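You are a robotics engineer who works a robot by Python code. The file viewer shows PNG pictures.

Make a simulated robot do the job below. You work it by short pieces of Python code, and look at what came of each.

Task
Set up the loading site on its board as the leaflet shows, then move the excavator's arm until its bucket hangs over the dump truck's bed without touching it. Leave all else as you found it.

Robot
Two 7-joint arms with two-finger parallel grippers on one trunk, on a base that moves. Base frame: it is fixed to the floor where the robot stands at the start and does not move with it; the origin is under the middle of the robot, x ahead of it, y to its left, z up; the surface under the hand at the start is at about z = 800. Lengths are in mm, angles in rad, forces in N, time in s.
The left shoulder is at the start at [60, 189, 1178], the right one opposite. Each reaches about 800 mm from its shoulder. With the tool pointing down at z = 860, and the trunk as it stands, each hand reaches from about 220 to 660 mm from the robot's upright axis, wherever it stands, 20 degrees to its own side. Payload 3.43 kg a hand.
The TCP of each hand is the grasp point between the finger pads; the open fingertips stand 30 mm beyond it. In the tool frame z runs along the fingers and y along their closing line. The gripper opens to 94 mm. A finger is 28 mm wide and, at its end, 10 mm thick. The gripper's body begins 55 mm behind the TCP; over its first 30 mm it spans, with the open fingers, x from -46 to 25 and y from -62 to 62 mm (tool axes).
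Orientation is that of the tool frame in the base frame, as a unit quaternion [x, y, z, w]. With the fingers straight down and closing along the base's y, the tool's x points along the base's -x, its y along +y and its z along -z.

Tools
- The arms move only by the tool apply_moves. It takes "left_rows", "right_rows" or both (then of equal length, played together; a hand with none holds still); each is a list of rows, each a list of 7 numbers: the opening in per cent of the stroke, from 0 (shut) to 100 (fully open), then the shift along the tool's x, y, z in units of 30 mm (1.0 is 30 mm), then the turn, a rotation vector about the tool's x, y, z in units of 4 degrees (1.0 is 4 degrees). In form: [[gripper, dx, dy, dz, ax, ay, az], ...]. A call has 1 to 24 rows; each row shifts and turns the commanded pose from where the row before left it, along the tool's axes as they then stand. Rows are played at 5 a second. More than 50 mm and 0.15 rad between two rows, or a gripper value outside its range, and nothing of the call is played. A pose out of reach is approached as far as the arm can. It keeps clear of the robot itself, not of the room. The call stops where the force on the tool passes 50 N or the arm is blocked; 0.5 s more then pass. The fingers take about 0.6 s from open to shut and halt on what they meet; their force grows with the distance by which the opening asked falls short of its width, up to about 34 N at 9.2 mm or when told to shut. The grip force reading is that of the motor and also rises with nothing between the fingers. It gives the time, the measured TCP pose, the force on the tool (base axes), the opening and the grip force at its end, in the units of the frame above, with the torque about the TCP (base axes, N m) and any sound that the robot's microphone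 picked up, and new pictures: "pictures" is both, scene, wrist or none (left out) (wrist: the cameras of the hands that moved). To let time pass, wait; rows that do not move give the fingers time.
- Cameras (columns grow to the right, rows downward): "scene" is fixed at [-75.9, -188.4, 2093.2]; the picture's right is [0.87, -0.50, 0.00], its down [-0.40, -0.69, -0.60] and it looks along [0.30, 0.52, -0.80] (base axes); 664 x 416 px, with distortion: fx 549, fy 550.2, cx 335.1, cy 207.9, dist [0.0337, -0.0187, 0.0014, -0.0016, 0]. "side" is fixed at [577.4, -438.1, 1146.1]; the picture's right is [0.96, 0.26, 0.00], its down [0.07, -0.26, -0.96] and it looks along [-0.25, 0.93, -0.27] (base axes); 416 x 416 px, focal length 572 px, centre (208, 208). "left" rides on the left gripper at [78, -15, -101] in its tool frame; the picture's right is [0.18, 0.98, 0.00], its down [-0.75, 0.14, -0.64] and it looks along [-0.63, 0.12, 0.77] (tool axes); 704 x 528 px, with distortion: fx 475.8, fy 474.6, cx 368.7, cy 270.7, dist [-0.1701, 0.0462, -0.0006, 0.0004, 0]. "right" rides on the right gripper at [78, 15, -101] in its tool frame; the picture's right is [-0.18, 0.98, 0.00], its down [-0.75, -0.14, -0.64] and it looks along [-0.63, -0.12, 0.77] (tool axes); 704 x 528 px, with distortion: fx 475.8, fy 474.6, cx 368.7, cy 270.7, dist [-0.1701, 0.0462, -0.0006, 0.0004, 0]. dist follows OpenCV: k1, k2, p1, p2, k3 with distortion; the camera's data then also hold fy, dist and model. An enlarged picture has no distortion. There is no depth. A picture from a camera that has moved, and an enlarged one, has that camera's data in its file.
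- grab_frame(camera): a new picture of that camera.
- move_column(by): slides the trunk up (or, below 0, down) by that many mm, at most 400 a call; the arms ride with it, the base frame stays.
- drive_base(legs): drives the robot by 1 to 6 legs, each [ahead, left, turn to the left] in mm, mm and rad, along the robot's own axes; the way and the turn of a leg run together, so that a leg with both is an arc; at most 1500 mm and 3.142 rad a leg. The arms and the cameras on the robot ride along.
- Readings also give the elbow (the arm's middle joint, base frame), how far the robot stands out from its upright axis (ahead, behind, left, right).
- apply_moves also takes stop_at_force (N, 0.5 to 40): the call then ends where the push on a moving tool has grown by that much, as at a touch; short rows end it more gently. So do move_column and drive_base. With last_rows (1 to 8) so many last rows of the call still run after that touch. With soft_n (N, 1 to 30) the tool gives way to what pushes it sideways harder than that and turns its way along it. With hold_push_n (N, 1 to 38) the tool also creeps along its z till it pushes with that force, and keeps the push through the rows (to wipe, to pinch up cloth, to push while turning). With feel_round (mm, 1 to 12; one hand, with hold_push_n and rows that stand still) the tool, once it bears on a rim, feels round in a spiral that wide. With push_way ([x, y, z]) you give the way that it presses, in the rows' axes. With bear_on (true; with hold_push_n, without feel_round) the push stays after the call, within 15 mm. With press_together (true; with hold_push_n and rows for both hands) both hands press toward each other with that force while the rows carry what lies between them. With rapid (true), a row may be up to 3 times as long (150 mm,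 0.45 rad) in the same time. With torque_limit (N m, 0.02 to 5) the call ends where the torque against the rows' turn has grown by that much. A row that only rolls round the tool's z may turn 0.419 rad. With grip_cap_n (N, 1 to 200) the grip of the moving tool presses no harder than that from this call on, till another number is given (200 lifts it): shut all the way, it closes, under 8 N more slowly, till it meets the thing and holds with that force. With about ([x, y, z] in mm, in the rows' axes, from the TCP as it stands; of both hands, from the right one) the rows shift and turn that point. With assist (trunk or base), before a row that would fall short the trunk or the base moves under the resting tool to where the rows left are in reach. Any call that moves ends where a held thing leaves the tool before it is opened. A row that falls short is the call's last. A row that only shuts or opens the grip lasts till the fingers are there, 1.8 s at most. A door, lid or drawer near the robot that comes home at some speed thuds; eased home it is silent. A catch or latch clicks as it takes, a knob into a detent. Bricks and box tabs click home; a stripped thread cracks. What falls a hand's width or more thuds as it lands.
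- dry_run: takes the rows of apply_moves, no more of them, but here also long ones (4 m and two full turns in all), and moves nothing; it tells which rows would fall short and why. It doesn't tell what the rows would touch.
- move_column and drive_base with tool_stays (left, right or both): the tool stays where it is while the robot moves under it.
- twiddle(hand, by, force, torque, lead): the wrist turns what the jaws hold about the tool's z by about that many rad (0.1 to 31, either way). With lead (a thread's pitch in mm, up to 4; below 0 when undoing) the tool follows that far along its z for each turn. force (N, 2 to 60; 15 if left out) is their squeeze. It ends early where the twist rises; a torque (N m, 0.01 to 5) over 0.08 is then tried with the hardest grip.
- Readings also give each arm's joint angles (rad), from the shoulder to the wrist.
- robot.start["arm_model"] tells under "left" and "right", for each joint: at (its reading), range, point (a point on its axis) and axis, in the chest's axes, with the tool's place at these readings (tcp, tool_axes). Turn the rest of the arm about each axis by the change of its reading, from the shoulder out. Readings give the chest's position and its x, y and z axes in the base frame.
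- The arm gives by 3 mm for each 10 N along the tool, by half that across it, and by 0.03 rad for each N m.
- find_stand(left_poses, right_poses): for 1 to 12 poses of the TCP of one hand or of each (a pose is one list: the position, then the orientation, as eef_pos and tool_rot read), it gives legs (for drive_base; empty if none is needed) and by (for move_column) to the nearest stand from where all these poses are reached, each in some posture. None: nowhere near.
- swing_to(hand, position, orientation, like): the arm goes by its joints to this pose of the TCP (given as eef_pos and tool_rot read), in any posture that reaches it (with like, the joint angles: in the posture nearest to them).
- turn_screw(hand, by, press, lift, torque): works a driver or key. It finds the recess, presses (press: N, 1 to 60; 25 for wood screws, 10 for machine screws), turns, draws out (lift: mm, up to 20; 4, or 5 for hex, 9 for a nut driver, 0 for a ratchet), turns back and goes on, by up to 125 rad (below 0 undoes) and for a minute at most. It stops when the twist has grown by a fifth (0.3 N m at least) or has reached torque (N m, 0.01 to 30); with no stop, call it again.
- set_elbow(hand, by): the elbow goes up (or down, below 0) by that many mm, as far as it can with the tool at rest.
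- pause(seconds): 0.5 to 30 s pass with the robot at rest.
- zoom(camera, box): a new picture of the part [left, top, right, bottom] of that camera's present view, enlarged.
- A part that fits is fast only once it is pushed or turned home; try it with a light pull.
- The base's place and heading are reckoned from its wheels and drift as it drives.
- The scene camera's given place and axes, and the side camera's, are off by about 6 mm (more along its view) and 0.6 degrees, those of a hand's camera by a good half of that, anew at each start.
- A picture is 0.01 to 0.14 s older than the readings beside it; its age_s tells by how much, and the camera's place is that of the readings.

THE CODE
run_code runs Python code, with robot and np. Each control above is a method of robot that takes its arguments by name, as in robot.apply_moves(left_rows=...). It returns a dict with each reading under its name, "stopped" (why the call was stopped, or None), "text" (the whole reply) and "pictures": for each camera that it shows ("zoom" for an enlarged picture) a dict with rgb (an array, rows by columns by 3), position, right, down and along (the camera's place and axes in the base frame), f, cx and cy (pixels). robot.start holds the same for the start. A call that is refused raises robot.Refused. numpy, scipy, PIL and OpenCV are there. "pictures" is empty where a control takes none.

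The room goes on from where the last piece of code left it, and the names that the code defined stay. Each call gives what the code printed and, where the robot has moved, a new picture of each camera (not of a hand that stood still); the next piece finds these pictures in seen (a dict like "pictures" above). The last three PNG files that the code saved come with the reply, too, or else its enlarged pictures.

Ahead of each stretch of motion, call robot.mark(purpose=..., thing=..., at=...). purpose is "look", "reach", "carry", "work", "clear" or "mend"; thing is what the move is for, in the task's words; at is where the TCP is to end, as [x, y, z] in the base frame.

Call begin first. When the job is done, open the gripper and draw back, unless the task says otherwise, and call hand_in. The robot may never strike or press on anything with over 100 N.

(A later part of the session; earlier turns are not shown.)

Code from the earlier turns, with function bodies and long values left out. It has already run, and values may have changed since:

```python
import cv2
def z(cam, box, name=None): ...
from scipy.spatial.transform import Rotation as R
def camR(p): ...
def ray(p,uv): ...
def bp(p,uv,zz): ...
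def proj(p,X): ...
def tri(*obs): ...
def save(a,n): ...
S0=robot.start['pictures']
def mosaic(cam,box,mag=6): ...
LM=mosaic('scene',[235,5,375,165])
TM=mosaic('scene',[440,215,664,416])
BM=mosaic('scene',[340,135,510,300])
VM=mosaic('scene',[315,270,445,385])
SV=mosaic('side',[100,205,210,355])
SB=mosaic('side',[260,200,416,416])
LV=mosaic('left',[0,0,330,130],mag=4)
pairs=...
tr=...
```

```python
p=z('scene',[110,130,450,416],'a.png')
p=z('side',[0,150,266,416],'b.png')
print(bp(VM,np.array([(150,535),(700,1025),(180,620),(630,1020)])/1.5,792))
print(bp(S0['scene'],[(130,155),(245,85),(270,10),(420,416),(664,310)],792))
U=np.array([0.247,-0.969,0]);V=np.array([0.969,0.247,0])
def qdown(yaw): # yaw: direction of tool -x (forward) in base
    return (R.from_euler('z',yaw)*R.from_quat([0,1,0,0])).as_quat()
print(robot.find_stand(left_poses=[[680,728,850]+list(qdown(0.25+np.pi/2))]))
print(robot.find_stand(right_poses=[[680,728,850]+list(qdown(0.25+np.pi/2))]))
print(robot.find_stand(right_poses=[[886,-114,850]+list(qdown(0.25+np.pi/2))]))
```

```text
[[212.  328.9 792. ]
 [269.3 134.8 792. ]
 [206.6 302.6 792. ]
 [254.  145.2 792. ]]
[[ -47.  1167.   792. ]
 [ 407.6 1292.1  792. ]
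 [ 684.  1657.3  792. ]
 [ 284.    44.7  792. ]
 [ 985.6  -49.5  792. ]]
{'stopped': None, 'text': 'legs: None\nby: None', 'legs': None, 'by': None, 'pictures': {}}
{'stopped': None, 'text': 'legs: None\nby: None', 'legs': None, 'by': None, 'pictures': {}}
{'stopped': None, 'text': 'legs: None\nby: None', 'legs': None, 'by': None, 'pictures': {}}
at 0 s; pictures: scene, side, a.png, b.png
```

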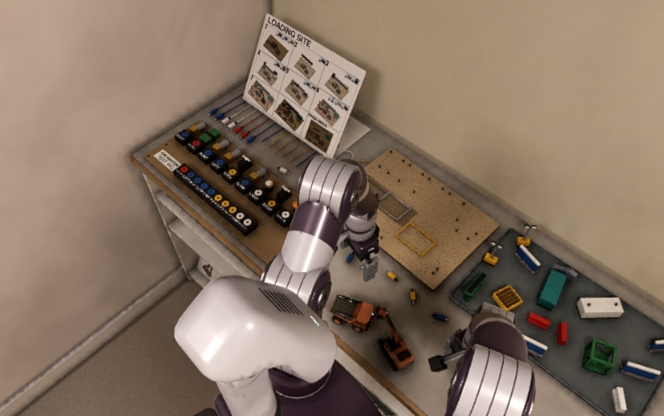

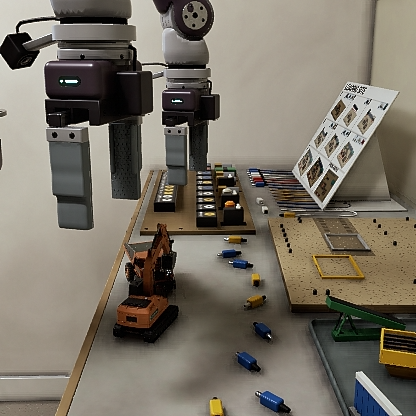

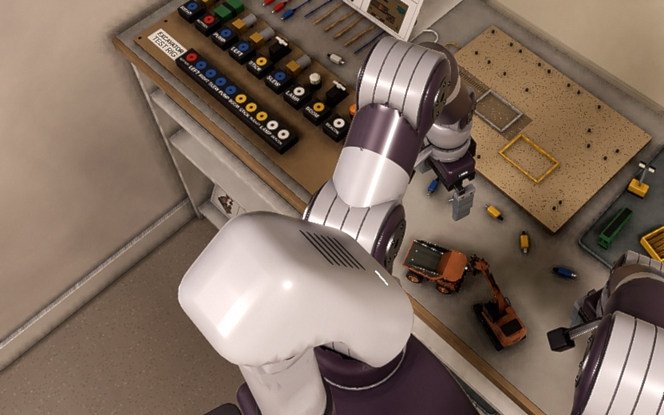

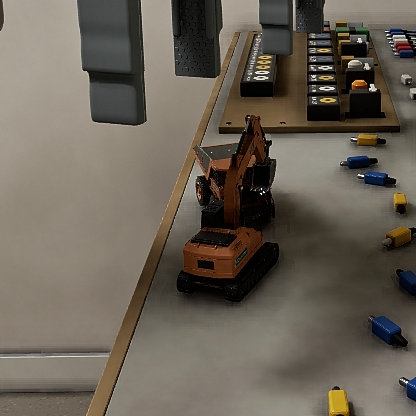

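```python
import time
th=0.25
def uv2xy(u,v,zz): return (u*U+v*V+np.array([0,0,zz]))
for v in [600,700,750,780,800,820,838]:
    t0=time.time()
    P=uv2xy(-450,v,850)
    r=robot.find_stand(left_poses=[list(P)+list(qdown(th+np.pi/2))])
    r2=robot.find_stand(right_poses=[list(P)+list(qdown(th+np.pi/2))])
    print(v,P,r['legs'],r['by'],'|',r2['legs'],r2['by'],round(time.time()-t0,1))
```

```text
600 [470.2 584.2 850. ] [[-75.0, 150.0, 0.0], [0.0, 0.0, -0.524]] -100.0 | [[-75.0, 225.0, 0.0], [0.0, 0.0, 1.571]] -100.0 0.8
700 [567.1 609.  850. ] [[-75.0, 375.0, 0.0], [0.0, 0.0, -1.047]] -100.0 | [[-75.0, 300.0, 0.0], [0.0, 0.0, 1.571]] -100.0 0.7
750 [615.6 621.3 850. ] None None | None None 0.6
780 [644.7 628.7 850. ] None None | None None 0.6
800 [664.  633.6 850. ] None None | None None 0.6
820 [683.4 638.6 850. ] None None | None None 0.6
838 [700.9 643.  850. ] None None | None None 0.6
at 0 s; pictures: scene, side
```

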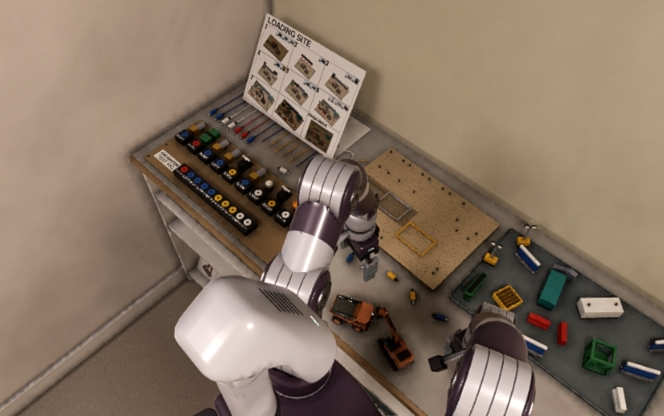

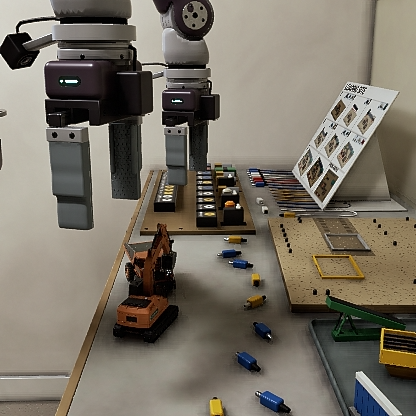

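```python
p1=z('side',[330,0,416,120],'a.png')
p2=z('scene',[225,0,335,69],'b.png')
p3=mosaic('scene',[120,140,300,416],mag=4); save(np.clip(p3['rgb']*1.5,0,255).astype(np.uint8),'c.png')
print(bp(BM,[(305,3),(1020,455),(335,3),(1020,435)],792))
print(bp(TM,[(445,0),(1335,590),(475,0),(1335,570)],792))
```

```text
[[720.4 826.4 792. ]
 [854.8 392.3 792. ]
 [734.7 818.2 792. ]
 [863.  401.8 792. ]]
[[855.2 374.4 792. ]
 [977.  -60.1 792. ]
 [868.  367.1 792. ]
 [984.7 -53.6 792. ]]
at 0 s; pictures: a.png, b.png, c.png
```

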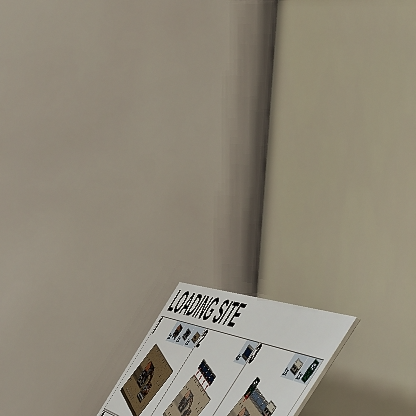

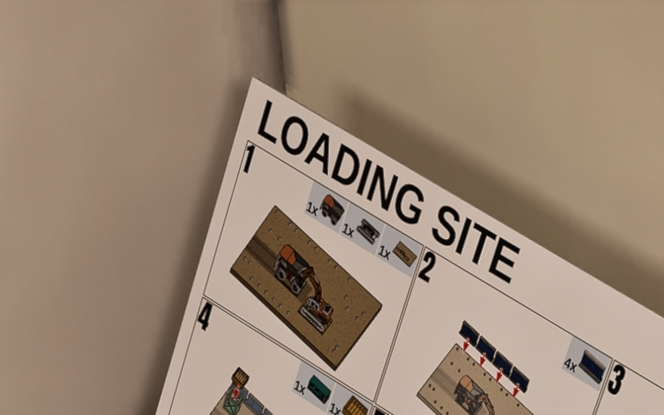

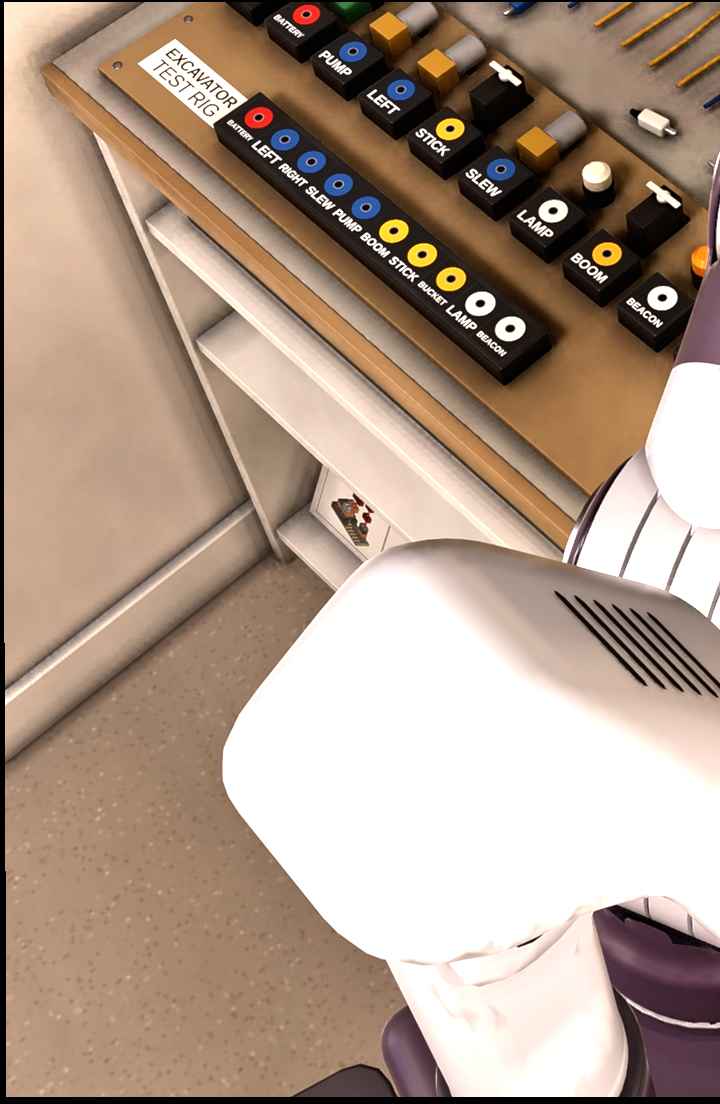

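```python
def vline(obs):
    A=[];b=[]
    for p,uv in obs:
        v=ray(p,uv)[0]; n=np.array([-v[1],v[0]]); n/=np.linalg.norm(n); A.append(n); b.append(n@np.array(p['position'][:2]))
    return np.linalg.lstsq(np.array(A),np.array(b),rcond=None)[0]
c=vline([(p1,(278,0)),(p1,(258,295)),(p2,(278,0)),(p2,(286,95))]); print(c)
for a in [15.5,16,16.4,17]:
    n=np.array([np.cos(np.radians(a)),np.sin(np.radians(a))])
    print(a,'corner',c@n,'backedge',np.array([[734.7,818.2],[863,401.8],[868,367.1],[984.7,-53.6]])@n,'front',np.array([[-47,1167],[206.6,302.6],[254,145.2],[284,44.7]])@n)
# bench side panel foot and top
print('foot',bp(p3,[(280,562),(255,520),(5,760)],0), 'top',bp(p3,[(42,68),(97,135)],792))
n=np.array([0.959,0.282,0])
print(bp(p3,[(280,562)],0)@n, bp(p3,[(42,68)],792)@n)
```

```text
[ 585.6 1401.2]
15.5 corner 938.7573053414441 backedge [926.6 939.  934.5 934.6] front [266.6 280.  283.6 285.6]
16 corner 949.1392008358152 backedge [931.8 940.3 935.6 931.8] front [276.5 282.  284.2 285.3]
16.4 corner 957.3927129467623 backedge [935.8 941.3 936.3 929.5] front [284.4 283.6 284.7 285.1]
17 corner 969.6853648328138 backedge [941.8 942.8 937.4 926. ] front [296.3 286.  285.4 284.7]
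foot [[ -32.5 1148.3    0. ]
 [ -37.3 1211.7    0. ]
 [-359.2 1070.8    0. ]] top [[ -51.3 1161.   792. ]
 [ -35.6 1071.1  792. ]]
292.69678711479764 278.2089487131508
at 0 s; pictures: none, as the robot has not moved
```

```python
A_=np.radians(16.4); N=np.array([np.cos(A_),np.sin(A_),0]); T=np.array([-np.sin(A_),np.cos(A_),0])
def nt(n_,t_,zz=0): return n_*N+t_*T+np.array([0,0,zz])
def tont(P): P=np.array(P,float); return np.array([P[:2]@N[:2],P[:2]@T[:2]])
for k,P in dict(f1=(673.5,753.7),lampR=(534,330),fence1=(770,233),fence4=(886,-114),lampB=(788,278),wbar=(688,-158),truck=(262,333),exc=(315,177),Yk=(550,442),Gk=(559,570)).items(): print(k,tont(P))
for n_ in [740,770,800,820,840,858]:
    P=nt(n_,100,850)
    r=robot.find_stand(left_poses=[list(P)+list(qdown(A_+np.pi/2))])
    r2=robot.find_stand(right_poses=[list(P)+list(qdown(A_+np.pi/2))])
    print(n_,P,r['legs'],r['by'],'|',r2['legs'],r2['by'])
r=robot.dry_run(left_rows=[[100,-(600-317.5)/30,-(382.7-189)/30,(992-850)/30,0,0,0]]+[[100,-10/30,0,0,0,0,0]]*8)
print(r['text'])
```

```text
f1 [858.9 532.9]
lampR [605.4 165.8]
fence1 [804.5   6.1]
fence4 [ 817.8 -359.5]
lampB [834.4  44.2]
wbar [ 615.4 -345.8]
truck [345.4 245.5]
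exc [352.2  80.9]
Yk [652.4 268.7]
Gk [697.2 389. ]
740 [681.7 304.9 850. ] [[0.0, 75.0, 0.0], [0.0, 0.0, -1.047]] -100.0 | [[0.0, 75.0, 0.0], [0.0, 0.0, 1.571]] -100.0
770 [710.4 313.3 850. ] None None | None None
800 [739.2 321.8 850. ] None None | None None
820 [758.4 327.5 850. ] None None | None None
840 [777.6 333.1 850. ] None None | None None
858 [794.9 338.2 850. ] None None | None None
left hand would fall short: row 4, 5, 6, 7, 8, 9 (row 4: joint 6 at its end (1 is at the shoulder); short by 6.0 mm and 0.0 rad; no clear posture reaches the last pose from here; it does with the base 100.0 mm ahead and 0.0 to the left; it does with the tool turned by [0.0, -0.524, 0.0] rad about the base axes; with assist the robot looks for a place from which the rows are in reach)
at 0 s; pictures: scene, side
```

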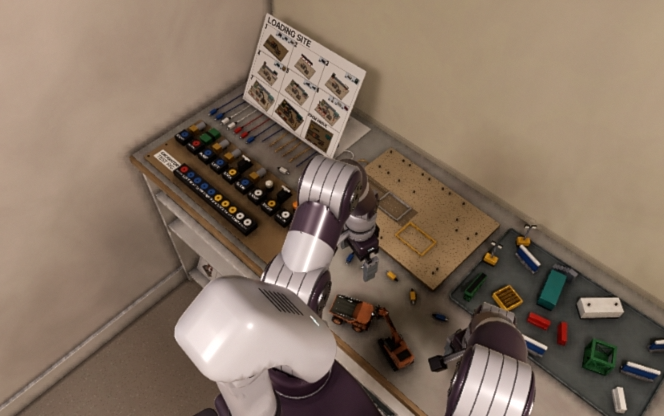

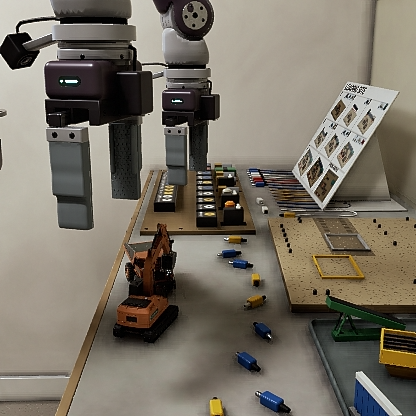

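```python
pa=z('side',[340,350,416,416],'a.png')
pb=z('right',[390,275,510,365],'b.png')
pc=z('scene',[600,330,664,390],'c.png')
```

```text
at 0 s; pictures: a.png, b.png, c.png
```

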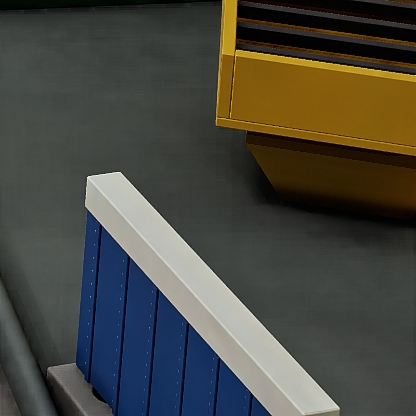

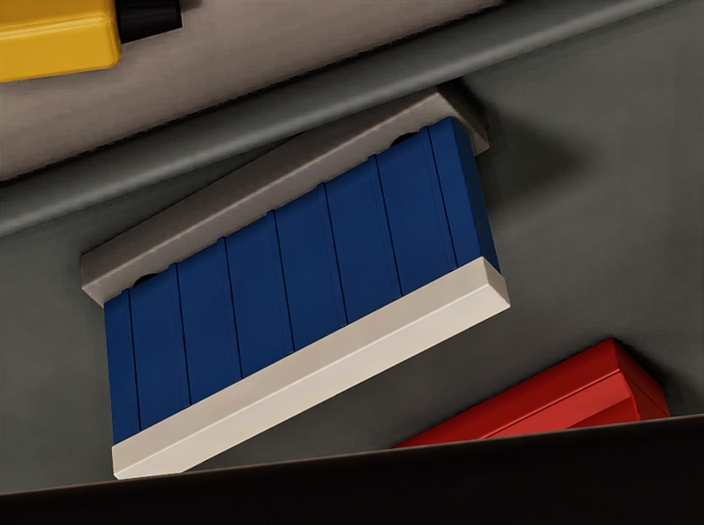

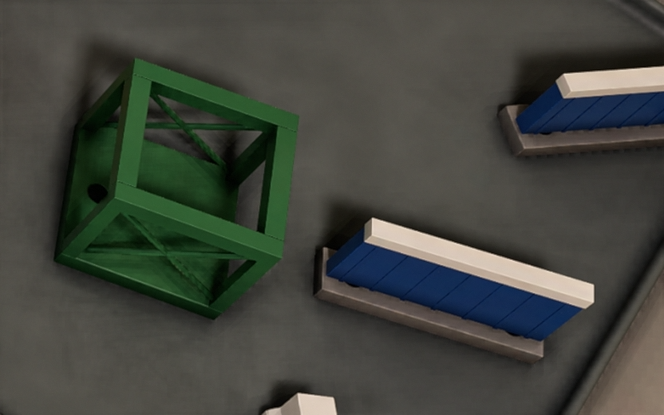

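```python
from scipy.optimize import least_squares
from scipy.spatial.transform import Slerp
AM=robot.start['arm_model']
def fk(hand,q,allj=False):
    m=AM[hand]; Rm=np.eye(3); t=np.zeros(3); J=[]
    for i in range(7):
        a=np.array(m['axis'][i]); a/=np.linalg.norm(a); p=np.array(m['point'][i])
        J.append(Rm@p+t)
        Ri=R.from_rotvec(a*(q[i]-m['at'][i])).as_matrix()
        t=Rm@(p-Ri@p)+t; Rm=Rm@Ri
    P=Rm@np.array(m['tcp'])+t; Rt=Rm@np.array(m['tool_axes']).T
    return (P,Rt,np.array(J)) if allj else (P,Rt)
def ik(hand,P,Rt,base,cz=1177.2,q0=None,margin=0.02):
    Rb=R.from_euler('z',base[2]).as_matrix()
    Pl=Rb.T@(np.array(P)-[base[0],base[1],cz]); Rl=Rb.T@Rt
    rg=np.array(AM[hand]['range']); q0=np.array(AM[hand]['at'] if q0 is None else q0)
    def f(q):
        p,r=fk(hand,q); return np.r_[p-Pl,300*R.from_matrix(r.T@Rl).as_rotvec(),0.05*(q-q0)]
    s=least_squares(f,np.clip(q0,rg[:,0]+margin+1e-3,rg[:,1]-margin-1e-3),bounds=(rg[:,0]+margin,rg[:,1]-margin))
    return s.x,np.linalg.norm(s.fun[:3]),np.linalg.norm(s.fun[3:6])/300
def Rdown(yaw,lean=None):
    # yaw (deg): the way the hand camera looks (tool -x); lean: (direction deg, angle deg) the fingers point toward
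    r=R.from_euler('z',np.radians(yaw))*R.from_quat([0,1,0,0])
    if lean is not None:
        d=np.radians(lean[0]); ax=np.array([np.sin(d),-np.cos(d),0]); r=R.from_rotvec(ax*np.radians(lean[1]))*r
    return r.as_matrix()
print(Rdown(0,(0,20))[:,2].round(2).tolist(), fk('left',robot.start['left_joint angles']))
ST=dict(robot.start)
def upd(r):
    for k,v in r.items():
        if k not in('pictures',): ST[k]=v
    return r
def pose(h='left'): return np.array(ST[h+'_eef_pos'],float), R.from_quat(ST[h+'_tool_rot']).as_matrix()
def yawof(Rm): return np.degrees(np.arctan2(-Rm[1,0],-Rm[0,0]))
a=1.5;b=1.3
pts={'boom peak':((622,335),(483,150)),'teeth L':((572,465),(468,520)),'teeth R':((622,437),(548,528)),'bed rear L':((127,375),(180,313)),
'body rear R':((888,772),(388,866)),'body rear L':((765,825),(133,822)),'hatch RR':((868,765),(357,795)),'hatch RL':((765,817),(172,772)),'cab RL':((683,702),(226,627)),'canopy FL':((455,475),(300,420))}
for k,(u,v) in pts.items(): print(k,*tri((VM,np.array(u)/a),(SV,np.array(v)/b)))
pS=z('side',[285,75,405,215])
for k,(u,v) in dict(TL=((193,54),(217,20)),TR=((788,402),(368,48)),BR=((584,925),(143,402)),BL=((48,565),(50,287))).items():
    X,e=tri((LM,u),(pS,v)); print(k,X,tont(X),e)
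```

```text
[0.34, 0.0, -0.94] (array([ 314. ,  380.8, -184.9]), array([[-1., -0., -0.],
       [-0.,  1., -0.],
       [ 0., -0., -1.]]))
boom peak [319.8 266.8 914.9] [0.4, 0.4]
teeth L [312.5 269.8 842.5] [1.4, 1.4]
teeth R [328.4 269.5 843. ] [1.0, 1.0]
bed rear L [219.8 353.4 845.2] [1.8, 1.8]
body rear R [340.4 157.1 831.5] [0.8, 0.8]
body rear L [300.  158.3 835.1] [2.4, 2.4]
hatch RR [334.2 159.  841.6] [1.5, 1.5]
hatch RL [302.5 160.7 841.1] [1.1, 1.1]
cab RL [298.  194.6 851.5] [0.9, 0.9]
canopy FL [278.3 277.6 856.1] [0.4, 0.4]
TL [ 520.  1280.7 1053.2] [ 860.5 1081.8] [4.0, 4.0]
TR [ 641.   870.4 1057.3] [860.7 654. ] [2.8, 2.8]
BR [500.8 830.1 794.3] [714.8 655. ] [0.2, 0.2]
BL [ 375.4 1233.5  792.3] [ 708.3 1077.3] [4.3, 4.3]
at 0 s; pictures: 109_zoom.png
```

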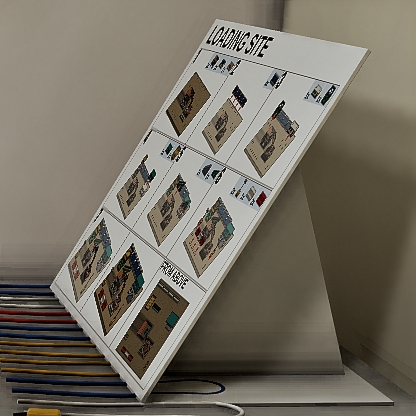

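```python
np.set_printoptions(precision=2,suppress=True,linewidth=160)
for tb in [420,460]:
    b=nt(25,tb); base=(b[0],b[1],np.radians(-56))
    for k,P,yw in [('truck',(262,325,830),-47),('truck up',(262,325,930),-47),('tbay',(559,570,845),104),('tbay up',(559,570,930),104),('exc',(318,190,828),92),('exc up',(318,190,950),92),('ebay',(550,442,843),104),('ebay up',(550,442,950),104)]:
        q0=np.array(AM['left']['at']); 
        sh=np.array(base[:2])+R.from_euler('z',base[2]).apply([59,188,0])[:2]
        d=np.arctan2(P[1]-sh[1],P[0]-sh[0]); q0[0]=d-base[2]; q0[6]=np.radians(yw)-d
        q,e,er=ik('left',P,Rdown(yw),base,q0=q0); print(tb,k,q,round(e,1),round(er,3))
```

```text
420 truck [ 0.28  0.4   1.05  1.83 -0.01 -0.14 -0.12] 0.0 0.0
420 truck up [ 0.28  0.07  0.88  2.1   0.01  0.1  -0.13] 0.0 0.0
420 tbay [ 1.2   1.    0.41  1.13 -0.    0.6   1.6 ] 0.0 0.0
420 tbay up [ 1.2   0.79  0.41  1.23 -0.    0.72  1.6 ] 0.0 0.0
420 exc [0.09 0.69 0.73 1.5  0.   0.22 2.49] 0.0 0.0
420 exc up [0.09 0.35 0.65 1.69 0.   0.45 2.49] 0.0 0.0
420 ebay [ 0.92  0.94  0.47  1.21 -0.    0.53  1.87] 0.0 0.0
420 ebay up [ 0.92  0.67  0.45  1.33 -0.    0.7   1.87] 0.0 0.0
460 truck [ 0.19  0.47  0.97  1.76 -0.02 -0.05 -0.02] 0.0 0.0
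460 truck up [ 0.19  0.14  0.83  2.    0.01  0.17 -0.04] 0.0 0.0
460 tbay [ 1.11  1.02  0.4   1.11 -0.    0.61  1.68] 0.0 0.0
460 tbay up [ 1.11  0.81  0.39  1.21 -0.    0.73  1.68] 0.0 0.0
460 exc [0.05 0.79 0.64 1.4  0.   0.32 2.53] 0.0 0.0
460 exc up [0.05 0.46 0.58 1.57 0.   0.53 2.53] 0.0 0.0
460 ebay [ 0.84  0.99  0.43  1.15 -0.    0.58  1.95] 0.0 0.0
460 ebay up [ 0.84  0.73  0.41  1.27 -0.    0.74  1.95] 0.0 0.0
at 0 s; pictures: none, as the robot has not moved
```

```python
def basepose(): 
    b=ST['robot x, y, heading']; return np.array(b,float)
def leg_to(x,y,h):
    b=basepose(); th=(h-b[2]+np.pi)%(2*np.pi)-np.pi
    d=R.from_euler('z',-b[2]-th/2).apply([x-b[0],y-b[1],0])[:2]
    k=1 if abs(th)<1e-6 else 2*np.sin(th/2)/th
    return [float(d[0]/k),float(d[1]/k),float(th)]
def rep(r,h='left'):
    P,Rm=pose(h)
    print('t',r['t'],'stop',r['stopped'],'| P',P,'nt',tont(P),'yaw',round(yawof(Rm),2),'z-ax',Rm[:,2].round(3).tolist(),'| F',r.get(h+'_contact_force'),'M',r.get(h+'_moment'),'| open',r.get(h+'_opening'),r.get(h+'_grip_force'))
    extra=[l for l in r['text'].split('\n') if not l.startswith(('t:','left_','right_','trunk travel','robot x','stands out','chest'))]
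    if extra: print('   ',extra)
b=nt(25,430)
leg=leg_to(b[0],b[1],np.radians(-56)); print(leg)
robot.mark(purpose='reach',thing='dump truck',at=[262,325,830])
r=upd(robot.drive_base(legs=[leg])); print(r['text'])
```

```text
[-296.5629514544611, 335.2963591160673, -0.9713843811168248]
t: 3.3
left_eef_pos: [389.9, 361.5, 990.7]
left_tool_rot: [0.473, 0.881, 0.0, -0.002]
left_contact_force: [0.3, 0.9, 0.2]
left_moment: [0.0, 0.01, 0.01]
left_opening: 93.9
left_grip_force: 0.0
left_joint angles: [0.648, 0.162, 0.639, 1.854, 0.0, 0.489, -0.648]
left_elbow: [242.6, 416.2, 1421.5]
right_eef_pos: [107.3, 134.4, 1036.6]
right_tool_rot: [0.473, 0.881, -0.001, -0.001]
right_contact_force: [0.8, 0.2, -0.3]
right_moment: [0.0, 0.01, -0.03]
right_opening: 94.2
right_grip_force: 0.1
right_joint angles: [-0.628, 0.291, 0.34, 1.866, 0.0, 0.646, 0.63]
right_elbow: [-72.5, 200.6, 1437.3]
trunk travel left (down, up): [-750.0, 240.0]
robot x, y, heading: [-103.4, 412.1, -0.984]
stands out: [405.0, 262.0, 446.0, 279.0]
chest position: [-103.2, 412.0, 1177.7]
chest axes: [[0.5536, -0.8328, -0.0008], [0.8328, 0.5536, -0.0015], [0.0017, 0.0002, 1.0]]
at 3 s; pictures: scene, right, left, side
```

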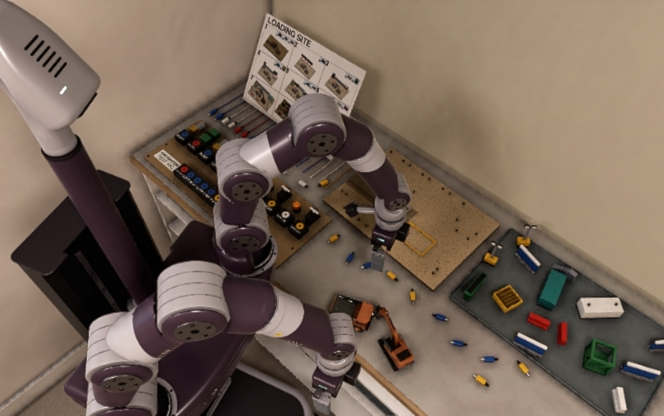

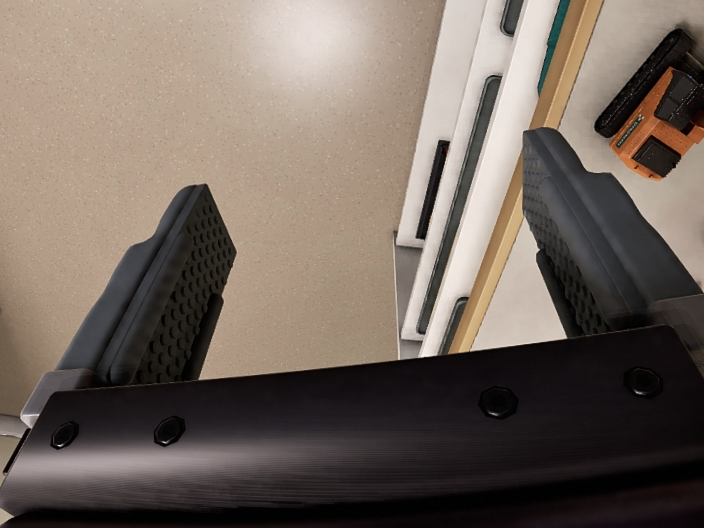

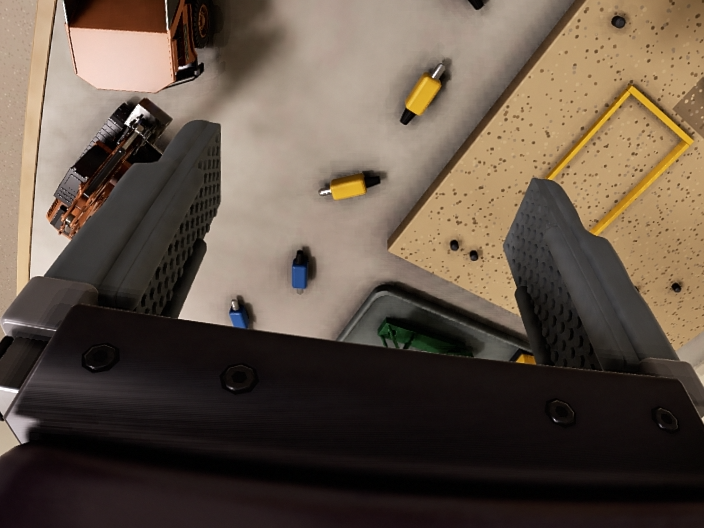

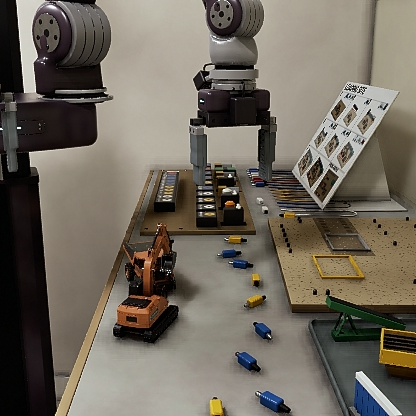

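```python
S1=dict(seen)
p3=mosaic('scene',[0,160,400,416],mag=3); save(np.clip((p3['rgb']/255.)**0.6*255,0,255).astype(np.uint8),'a.png')
p4=z('side',[0,150,150,416]); save(np.clip((p4['rgb']/255.)**0.6*255,0,255).astype(np.uint8),'b.png')
print(tont(basepose()))
```

```text
[ 17.16 424.53]
at 3 s; pictures: a.png, b.png
```

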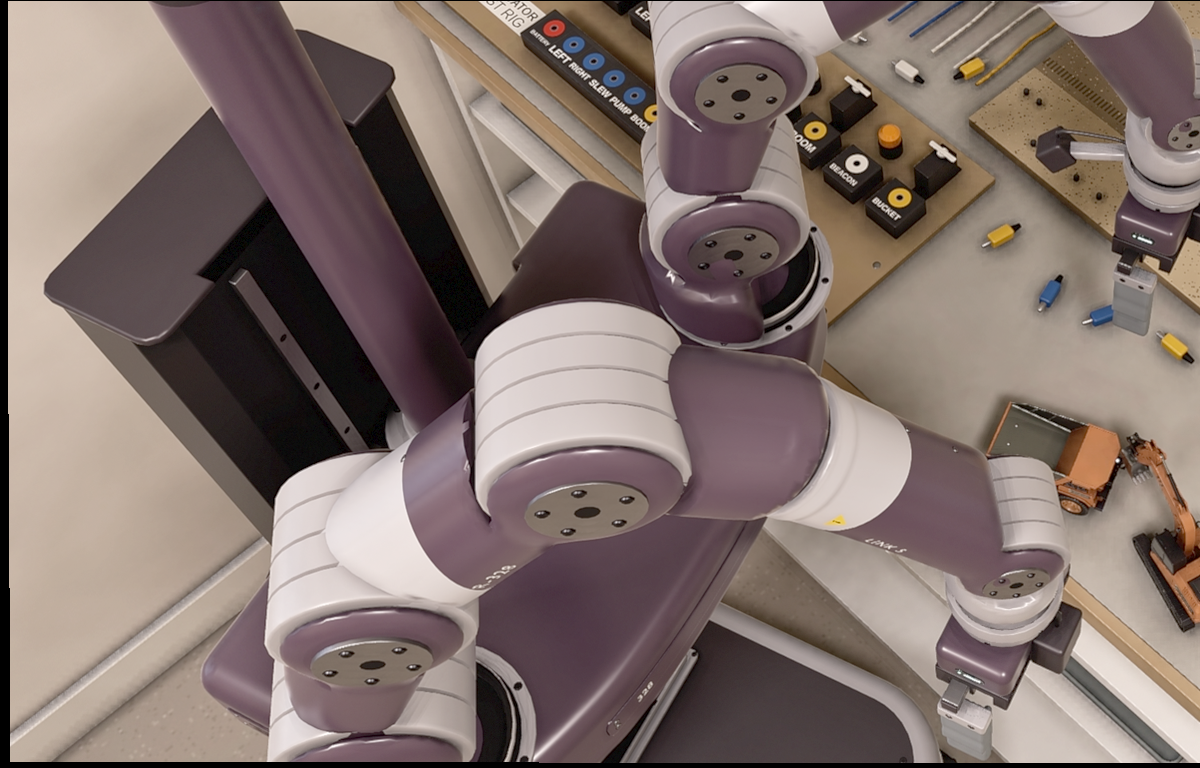

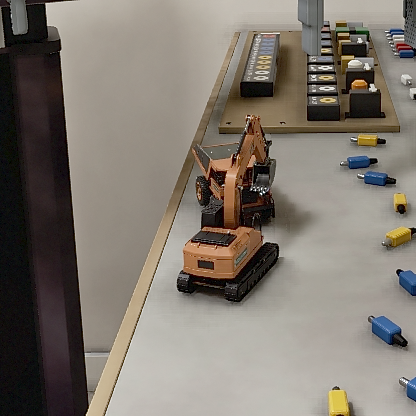

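```python
def torob(P):
    b=basepose(); P=np.atleast_2d(P); return R.from_euler('z',-b[2]).apply(P-np.array([b[0],b[1],0]))
for zz in [150,250,350]:
    X=bp(p3,[(722,603),(800,640),(890,685),(920,712),(940,755)],zz)
    print(zz,torob(X)[:,:2].round().tolist(),[round(tont(x)[0]) for x in X])
for zz in [1200,1250,1300]:
    print('column top',zz,torob(bp(p3,[(45,290),(300,32),(393,65),(140,345)],zz))[:,:2].round().tolist())
print('chest',torob(bp(p3,[(580,182),(205,670)],1050))[:,:2].round().tolist())
pz=z('scene',[215,350,335,416]); save(np.clip((pz['rgb']/255.)**0.5*255,0,255).astype(np.uint8),'a.png')
pr=S1['right']
print('bench foot by right cam',[tont(x) for x in bp(pr,[(394,232),(397,300),(399,355)],0)], 'edge',[tont(x) for x in bp(pr,[(590,0),(525,180),(450,350)],791)])
pz2=z('right',[340,0,640,360],'b.png')
```

```text
150 [[-133.0, 217.0], [-24.0, 220.0], [99.0, 220.0], [146.0, 208.0], [190.0, 175.0]] [185, 220, 257, 259, 241]
250 [[-99.0, 190.0], [4.0, 193.0], [121.0, 193.0], [165.0, 182.0], [207.0, 150.0]] [169, 202, 237, 239, 222]
350 [[-66.0, 163.0], [32.0, 165.0], [142.0, 166.0], [184.0, 155.0], [224.0, 125.0]] [153, 184, 218, 220, 203]
column top 1200 [[-279.0, -84.0], [-280.0, 157.0], [-201.0, 162.0], [-196.0, -88.0]]
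column top 1250 [[-234.0, -97.0], [-235.0, 131.0], [-160.0, 136.0], [-156.0, -100.0]]
column top 1300 [[-190.0, -110.0], [-191.0, 105.0], [-120.0, 109.0], [-116.0, -113.0]]
chest [[-114.0, 212.0], [-105.0, -212.0]]
bench foot by right cam [array([ 295.34, -612.72]), array([ 345.71, -882.3 ]), array([  396.19, -1158.29])] edge [array([288.14, 146.71]), array([283.82,   2.1 ]), array([ 268.73, -215.99])]
at 3 s; pictures: a.png, b.png
```

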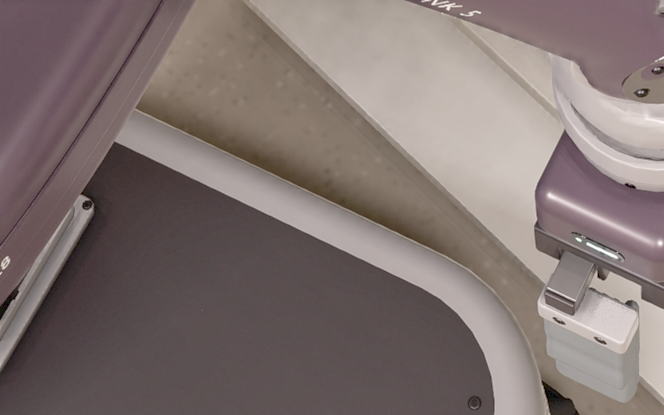

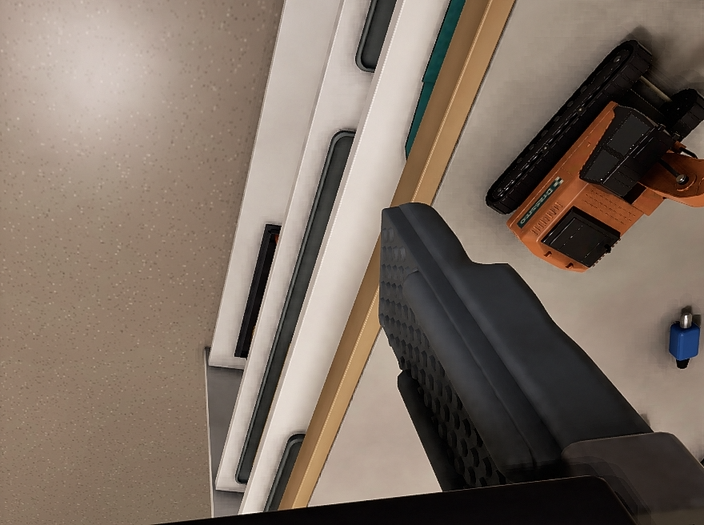

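```python
print('hubs',bp(VM,np.array([(195,460),(378,530)])/1.5,807))
print('rear hub',tri((VM,np.array((195,460))/1.5),(SV,np.array((212,523))/1.3)))
print('bed rear',bp(VM,np.array([(127,375),(197,220)])/1.5,845))
print('canopy',bp(VM,np.array([(455,475),(515,312),(372,440),(432,285),(490,450),(526,350)])/1.5,856))
L1=mosaic('left',[20,0,240,250],mag=4); save(np.clip((L1['rgb']/255.)**0.7*255,0,255).astype(np.uint8),'a.png')
VM1=mosaic('scene',[322,280,395,345]); save(cv2.resize(np.clip((VM1['rgb']/255.)**0.6*255,0,255).astype(np.uint8),None,fx=2.5,fy=2.5,interpolation=cv2.INTER_CUBIC),'b.png')
```

```text
hubs [[230.92 336.27 807.  ]
 [264.62 292.41 807.  ]]
rear hub (array([232.3 , 337.33, 807.04]), [1.6, 1.6])
bed rear [[218.3  352.22 845.  ]
 [259.12 384.08 845.  ]]
canopy [[278.01 277.34 856.  ]
 [318.14 310.49 856.  ]
 [263.89 297.35 856.  ]
 [302.59 329.   856.  ]
 [290.13 278.84 856.  ]
 [314.58 299.2  856.  ]]
at 3 s; pictures: a.png, b.png
```

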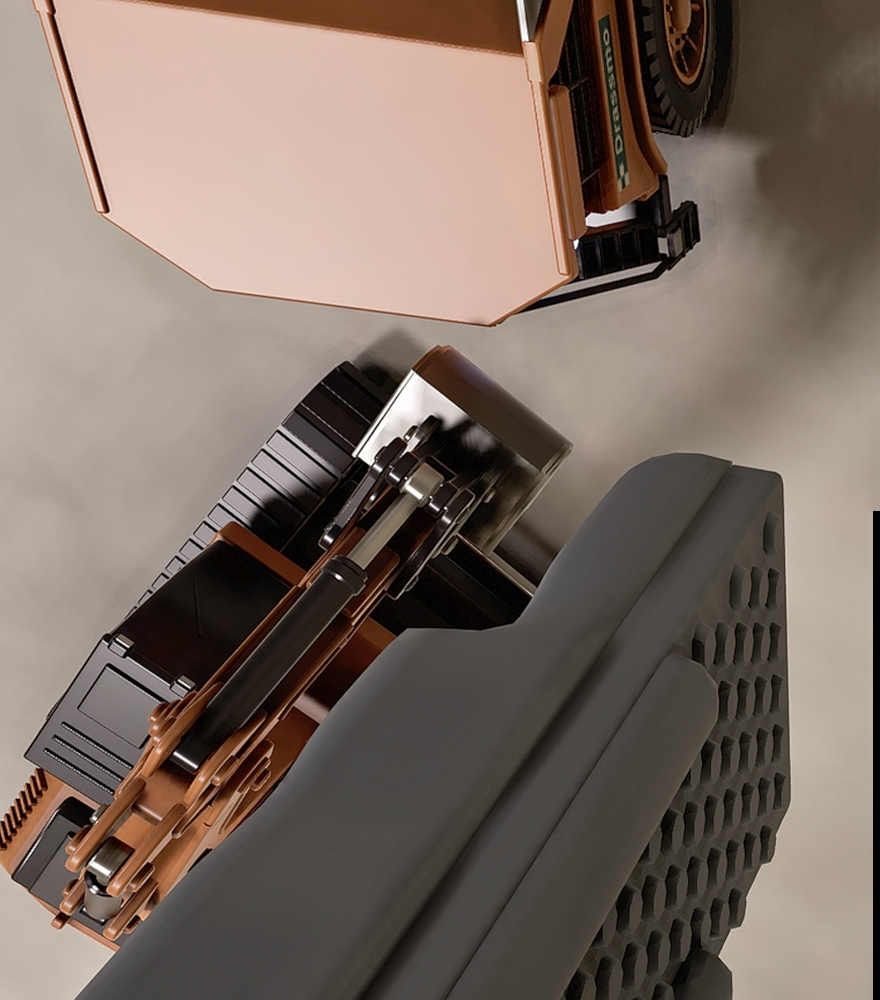

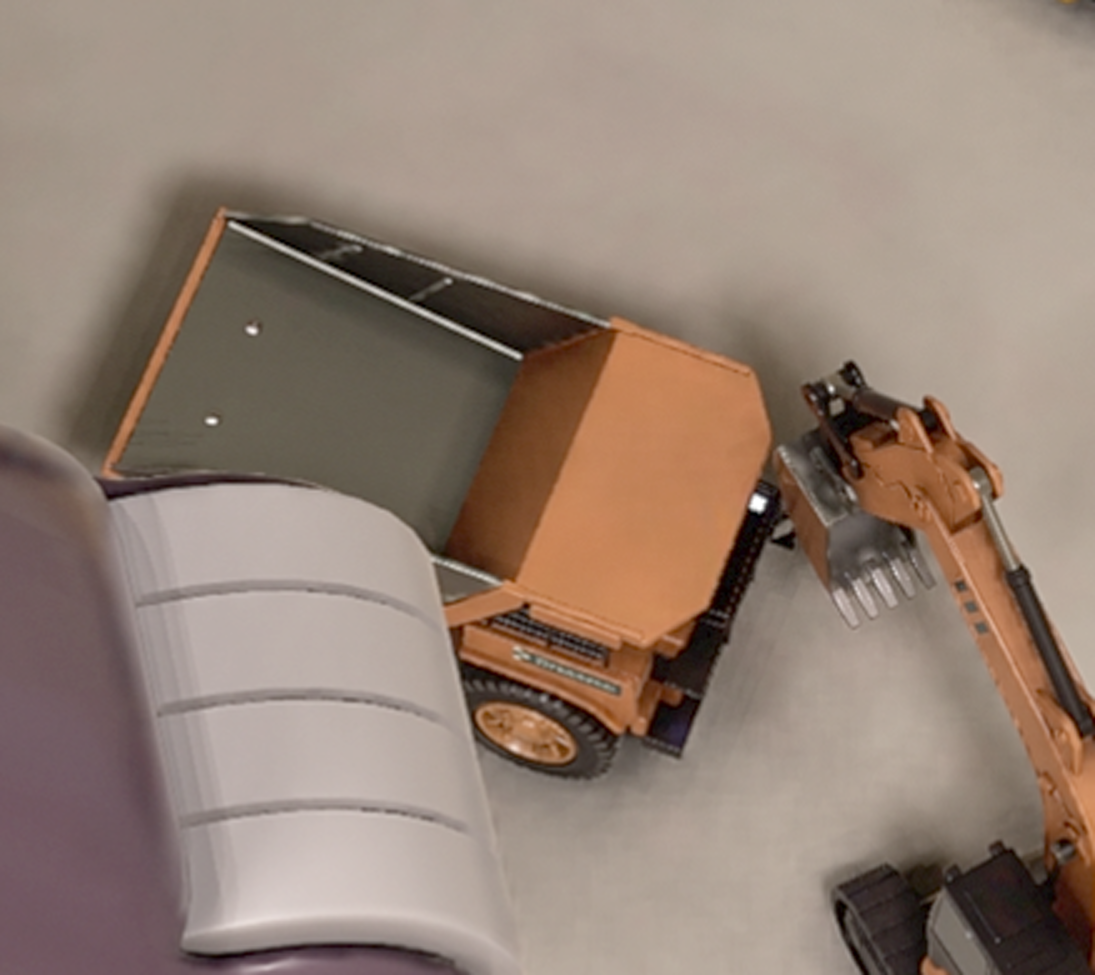

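```python
GR={'left':100.,'right':100.}
def mkrows(wps,grip=None,h='left',v=38.,w=0.125,blend=40.,start=None,gfrac=(0,0.7),tail=0):
    P0,R0=pose(h) if start is None else start
    Ps=[np.array(P0,float)]+[np.array(p,float) for p,_ in wps]
    Rs=[R0]
    for _,r_ in wps: Rs.append(Rs[-1] if r_ is None else r_)
    n=len(Ps)-1
    # dense path in the segment parameter, corners rounded
    dense=[];par=[]
    L=[np.linalg.norm(Ps[i+1]-Ps[i]) for i in range(n)]
    cut=[0]+[min(blend,0.5*L[i-1] if i>1 else 0.6*L[i-1],0.5*L[i] if i<n-1 else 0.6*L[i]) for i in range(1,n)]+[0]
    for i in range(n):
        a=cut[i]/max(L[i],1e-9); b=1-cut[i+1]/max(L[i],1e-9)
        for s in np.linspace(a,b,40): dense.append(Ps[i]+(Ps[i+1]-Ps[i])*s); par.append(i+s)
        if i<n-1:
            a2=cut[i+1]/max(L[i+1],1e-9); A=dense[-1]; B=Ps[i+1]+(Ps[i+2]-Ps[i+1])*a2
            for s in np.linspace(0,1,22)[1:-1]:
                dense.append((1-s)**2*A+2*s*(1-s)*Ps[i+1]+s*s*B); par.append((1-s)**2*(i+b)+2*s*(1-s)*(i+1)+s*s*(i+1+a2))
    dense=np.array(dense); par=np.clip(np.array(par),0,n)
    sl=Slerp(np.arange(n+1),R.from_matrix(np.array(Rs))); Rd=sl(par)
    c=np.r_[0,np.cumsum(np.maximum(np.linalg.norm(np.diff(dense,axis=0),axis=1)/v,(Rd[:-1].inv()*Rd[1:]).magnitude()/w)+1e-9)]
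    tot=c[-1]
    k=max(1,int(np.ceil(tot+min(2.0,tot*1.0))))
    if k>24: k=24
    wt=np.ones(k)
    if k>=5: wt[0]=0.45; wt[1]=0.85; wt[-1]=0.3; wt[-2]=0.65
    elif k>=2: wt[0]=0.7; wt[-1]=0.5
    cs=np.cumsum(wt)/wt.sum()*tot
    g0=GR[h]; g1=g0 if grip is None else grip
    rows=[];Pp,Rp=Ps[0],Rs[0]
    for j,s in enumerate(cs):
        P=np.array([np.interp(s,c,dense[:,a]) for a in range(3)]); Rm=sl(np.clip(np.interp(s,c,par),0,n)).as_matrix()
        f=np.clip(((j+1)/k-gfrac[0])/(gfrac[1]-gfrac[0]),0,1)
        rows.append([float(g0+(g1-g0)*f)]+list(map(float,Rp.T@(P-Pp)/30))+list(map(float,R.from_matrix(Rp.T@Rm).as_rotvec()/np.radians(4))))
        Pp,Rp=P,Rm
    rows+= [[float(g1),0,0,0,0,0,0]]*tail
    return rows
def go(wps,grip=None,h='left',dry=False,v=38.,w=0.125,blend=40.,gfrac=(0,0.7),tail=0,**kw):
    rows=mkrows(wps,grip,h,v,w,blend,gfrac=gfrac,tail=tail)
    d=robot.dry_run(**{h+'_rows':rows})
    if dry or 'fall short' in d['text']:
        print('DRY',len(rows),d['text'])
        if dry: return d
        raise RuntimeError('would fall short')
    r=upd(robot.apply_moves(**{h+'_rows':rows},**kw)); GR[h]=rows[-1][0]
    rep(r,h); print('    err',pose(h)[0]-np.array(wps[-1][0]),'rows',len(rows))
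    return r
d=go([((268,330,905),Rdown(-52.3))],dry=True)
```

```text
DRY 7 every row is in reach
at 3 s; pictures: scene, side
```

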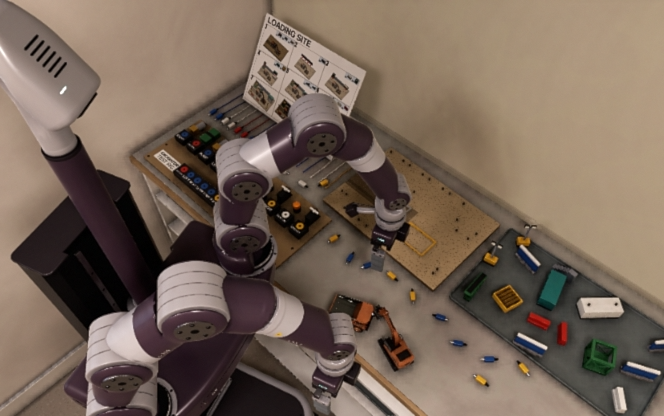

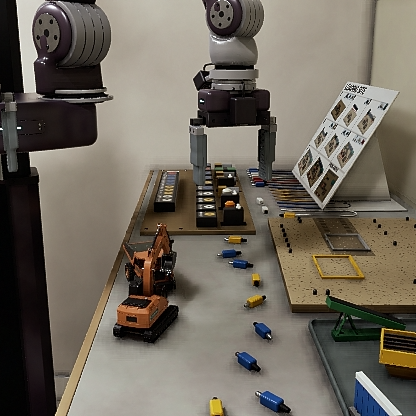

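```python
CAP=[]; STAND=1
def cap(name,box=(0,0,704,400),mag=3):
    m=mosaic('left',list(box),mag=mag); P,Rm=pose()
    m.update(name=name,P=P,R=Rm,stand=STAND,base=basepose(),open=ST['left_opening']); CAP.append(m); return m
def gam(a,g=0.7): return np.clip((a/255.)**g*255,0,255).astype(np.uint8)
c0=cap('start1')
robot.mark(purpose='reach',thing='dump truck',at=[268,330,829])
r=go([((272,336,970),Rdown(-52.3)),((268,330,905),None)])
c1=cap('truck_pre'); save(gam(c1['rgb'][:1000,400:1700]),'a.png')
```

```text
t 5.7 stop None | P [265.6 329.6 906.4] nt [347.85 241.2 ] yaw -52.21 z-ax [-0.002, 0.001, -1.0] | F [0.9, 0.3, 0.2] M [0.0, -0.04, 0.0] | open 93.9 0.1
    ["left joints allow a turn about the tool's z of: [5.585, -6.109]"]
    err [-2.4 -0.4  1.4] rows 7
at 6 s; pictures: scene, left, side, a.png
```

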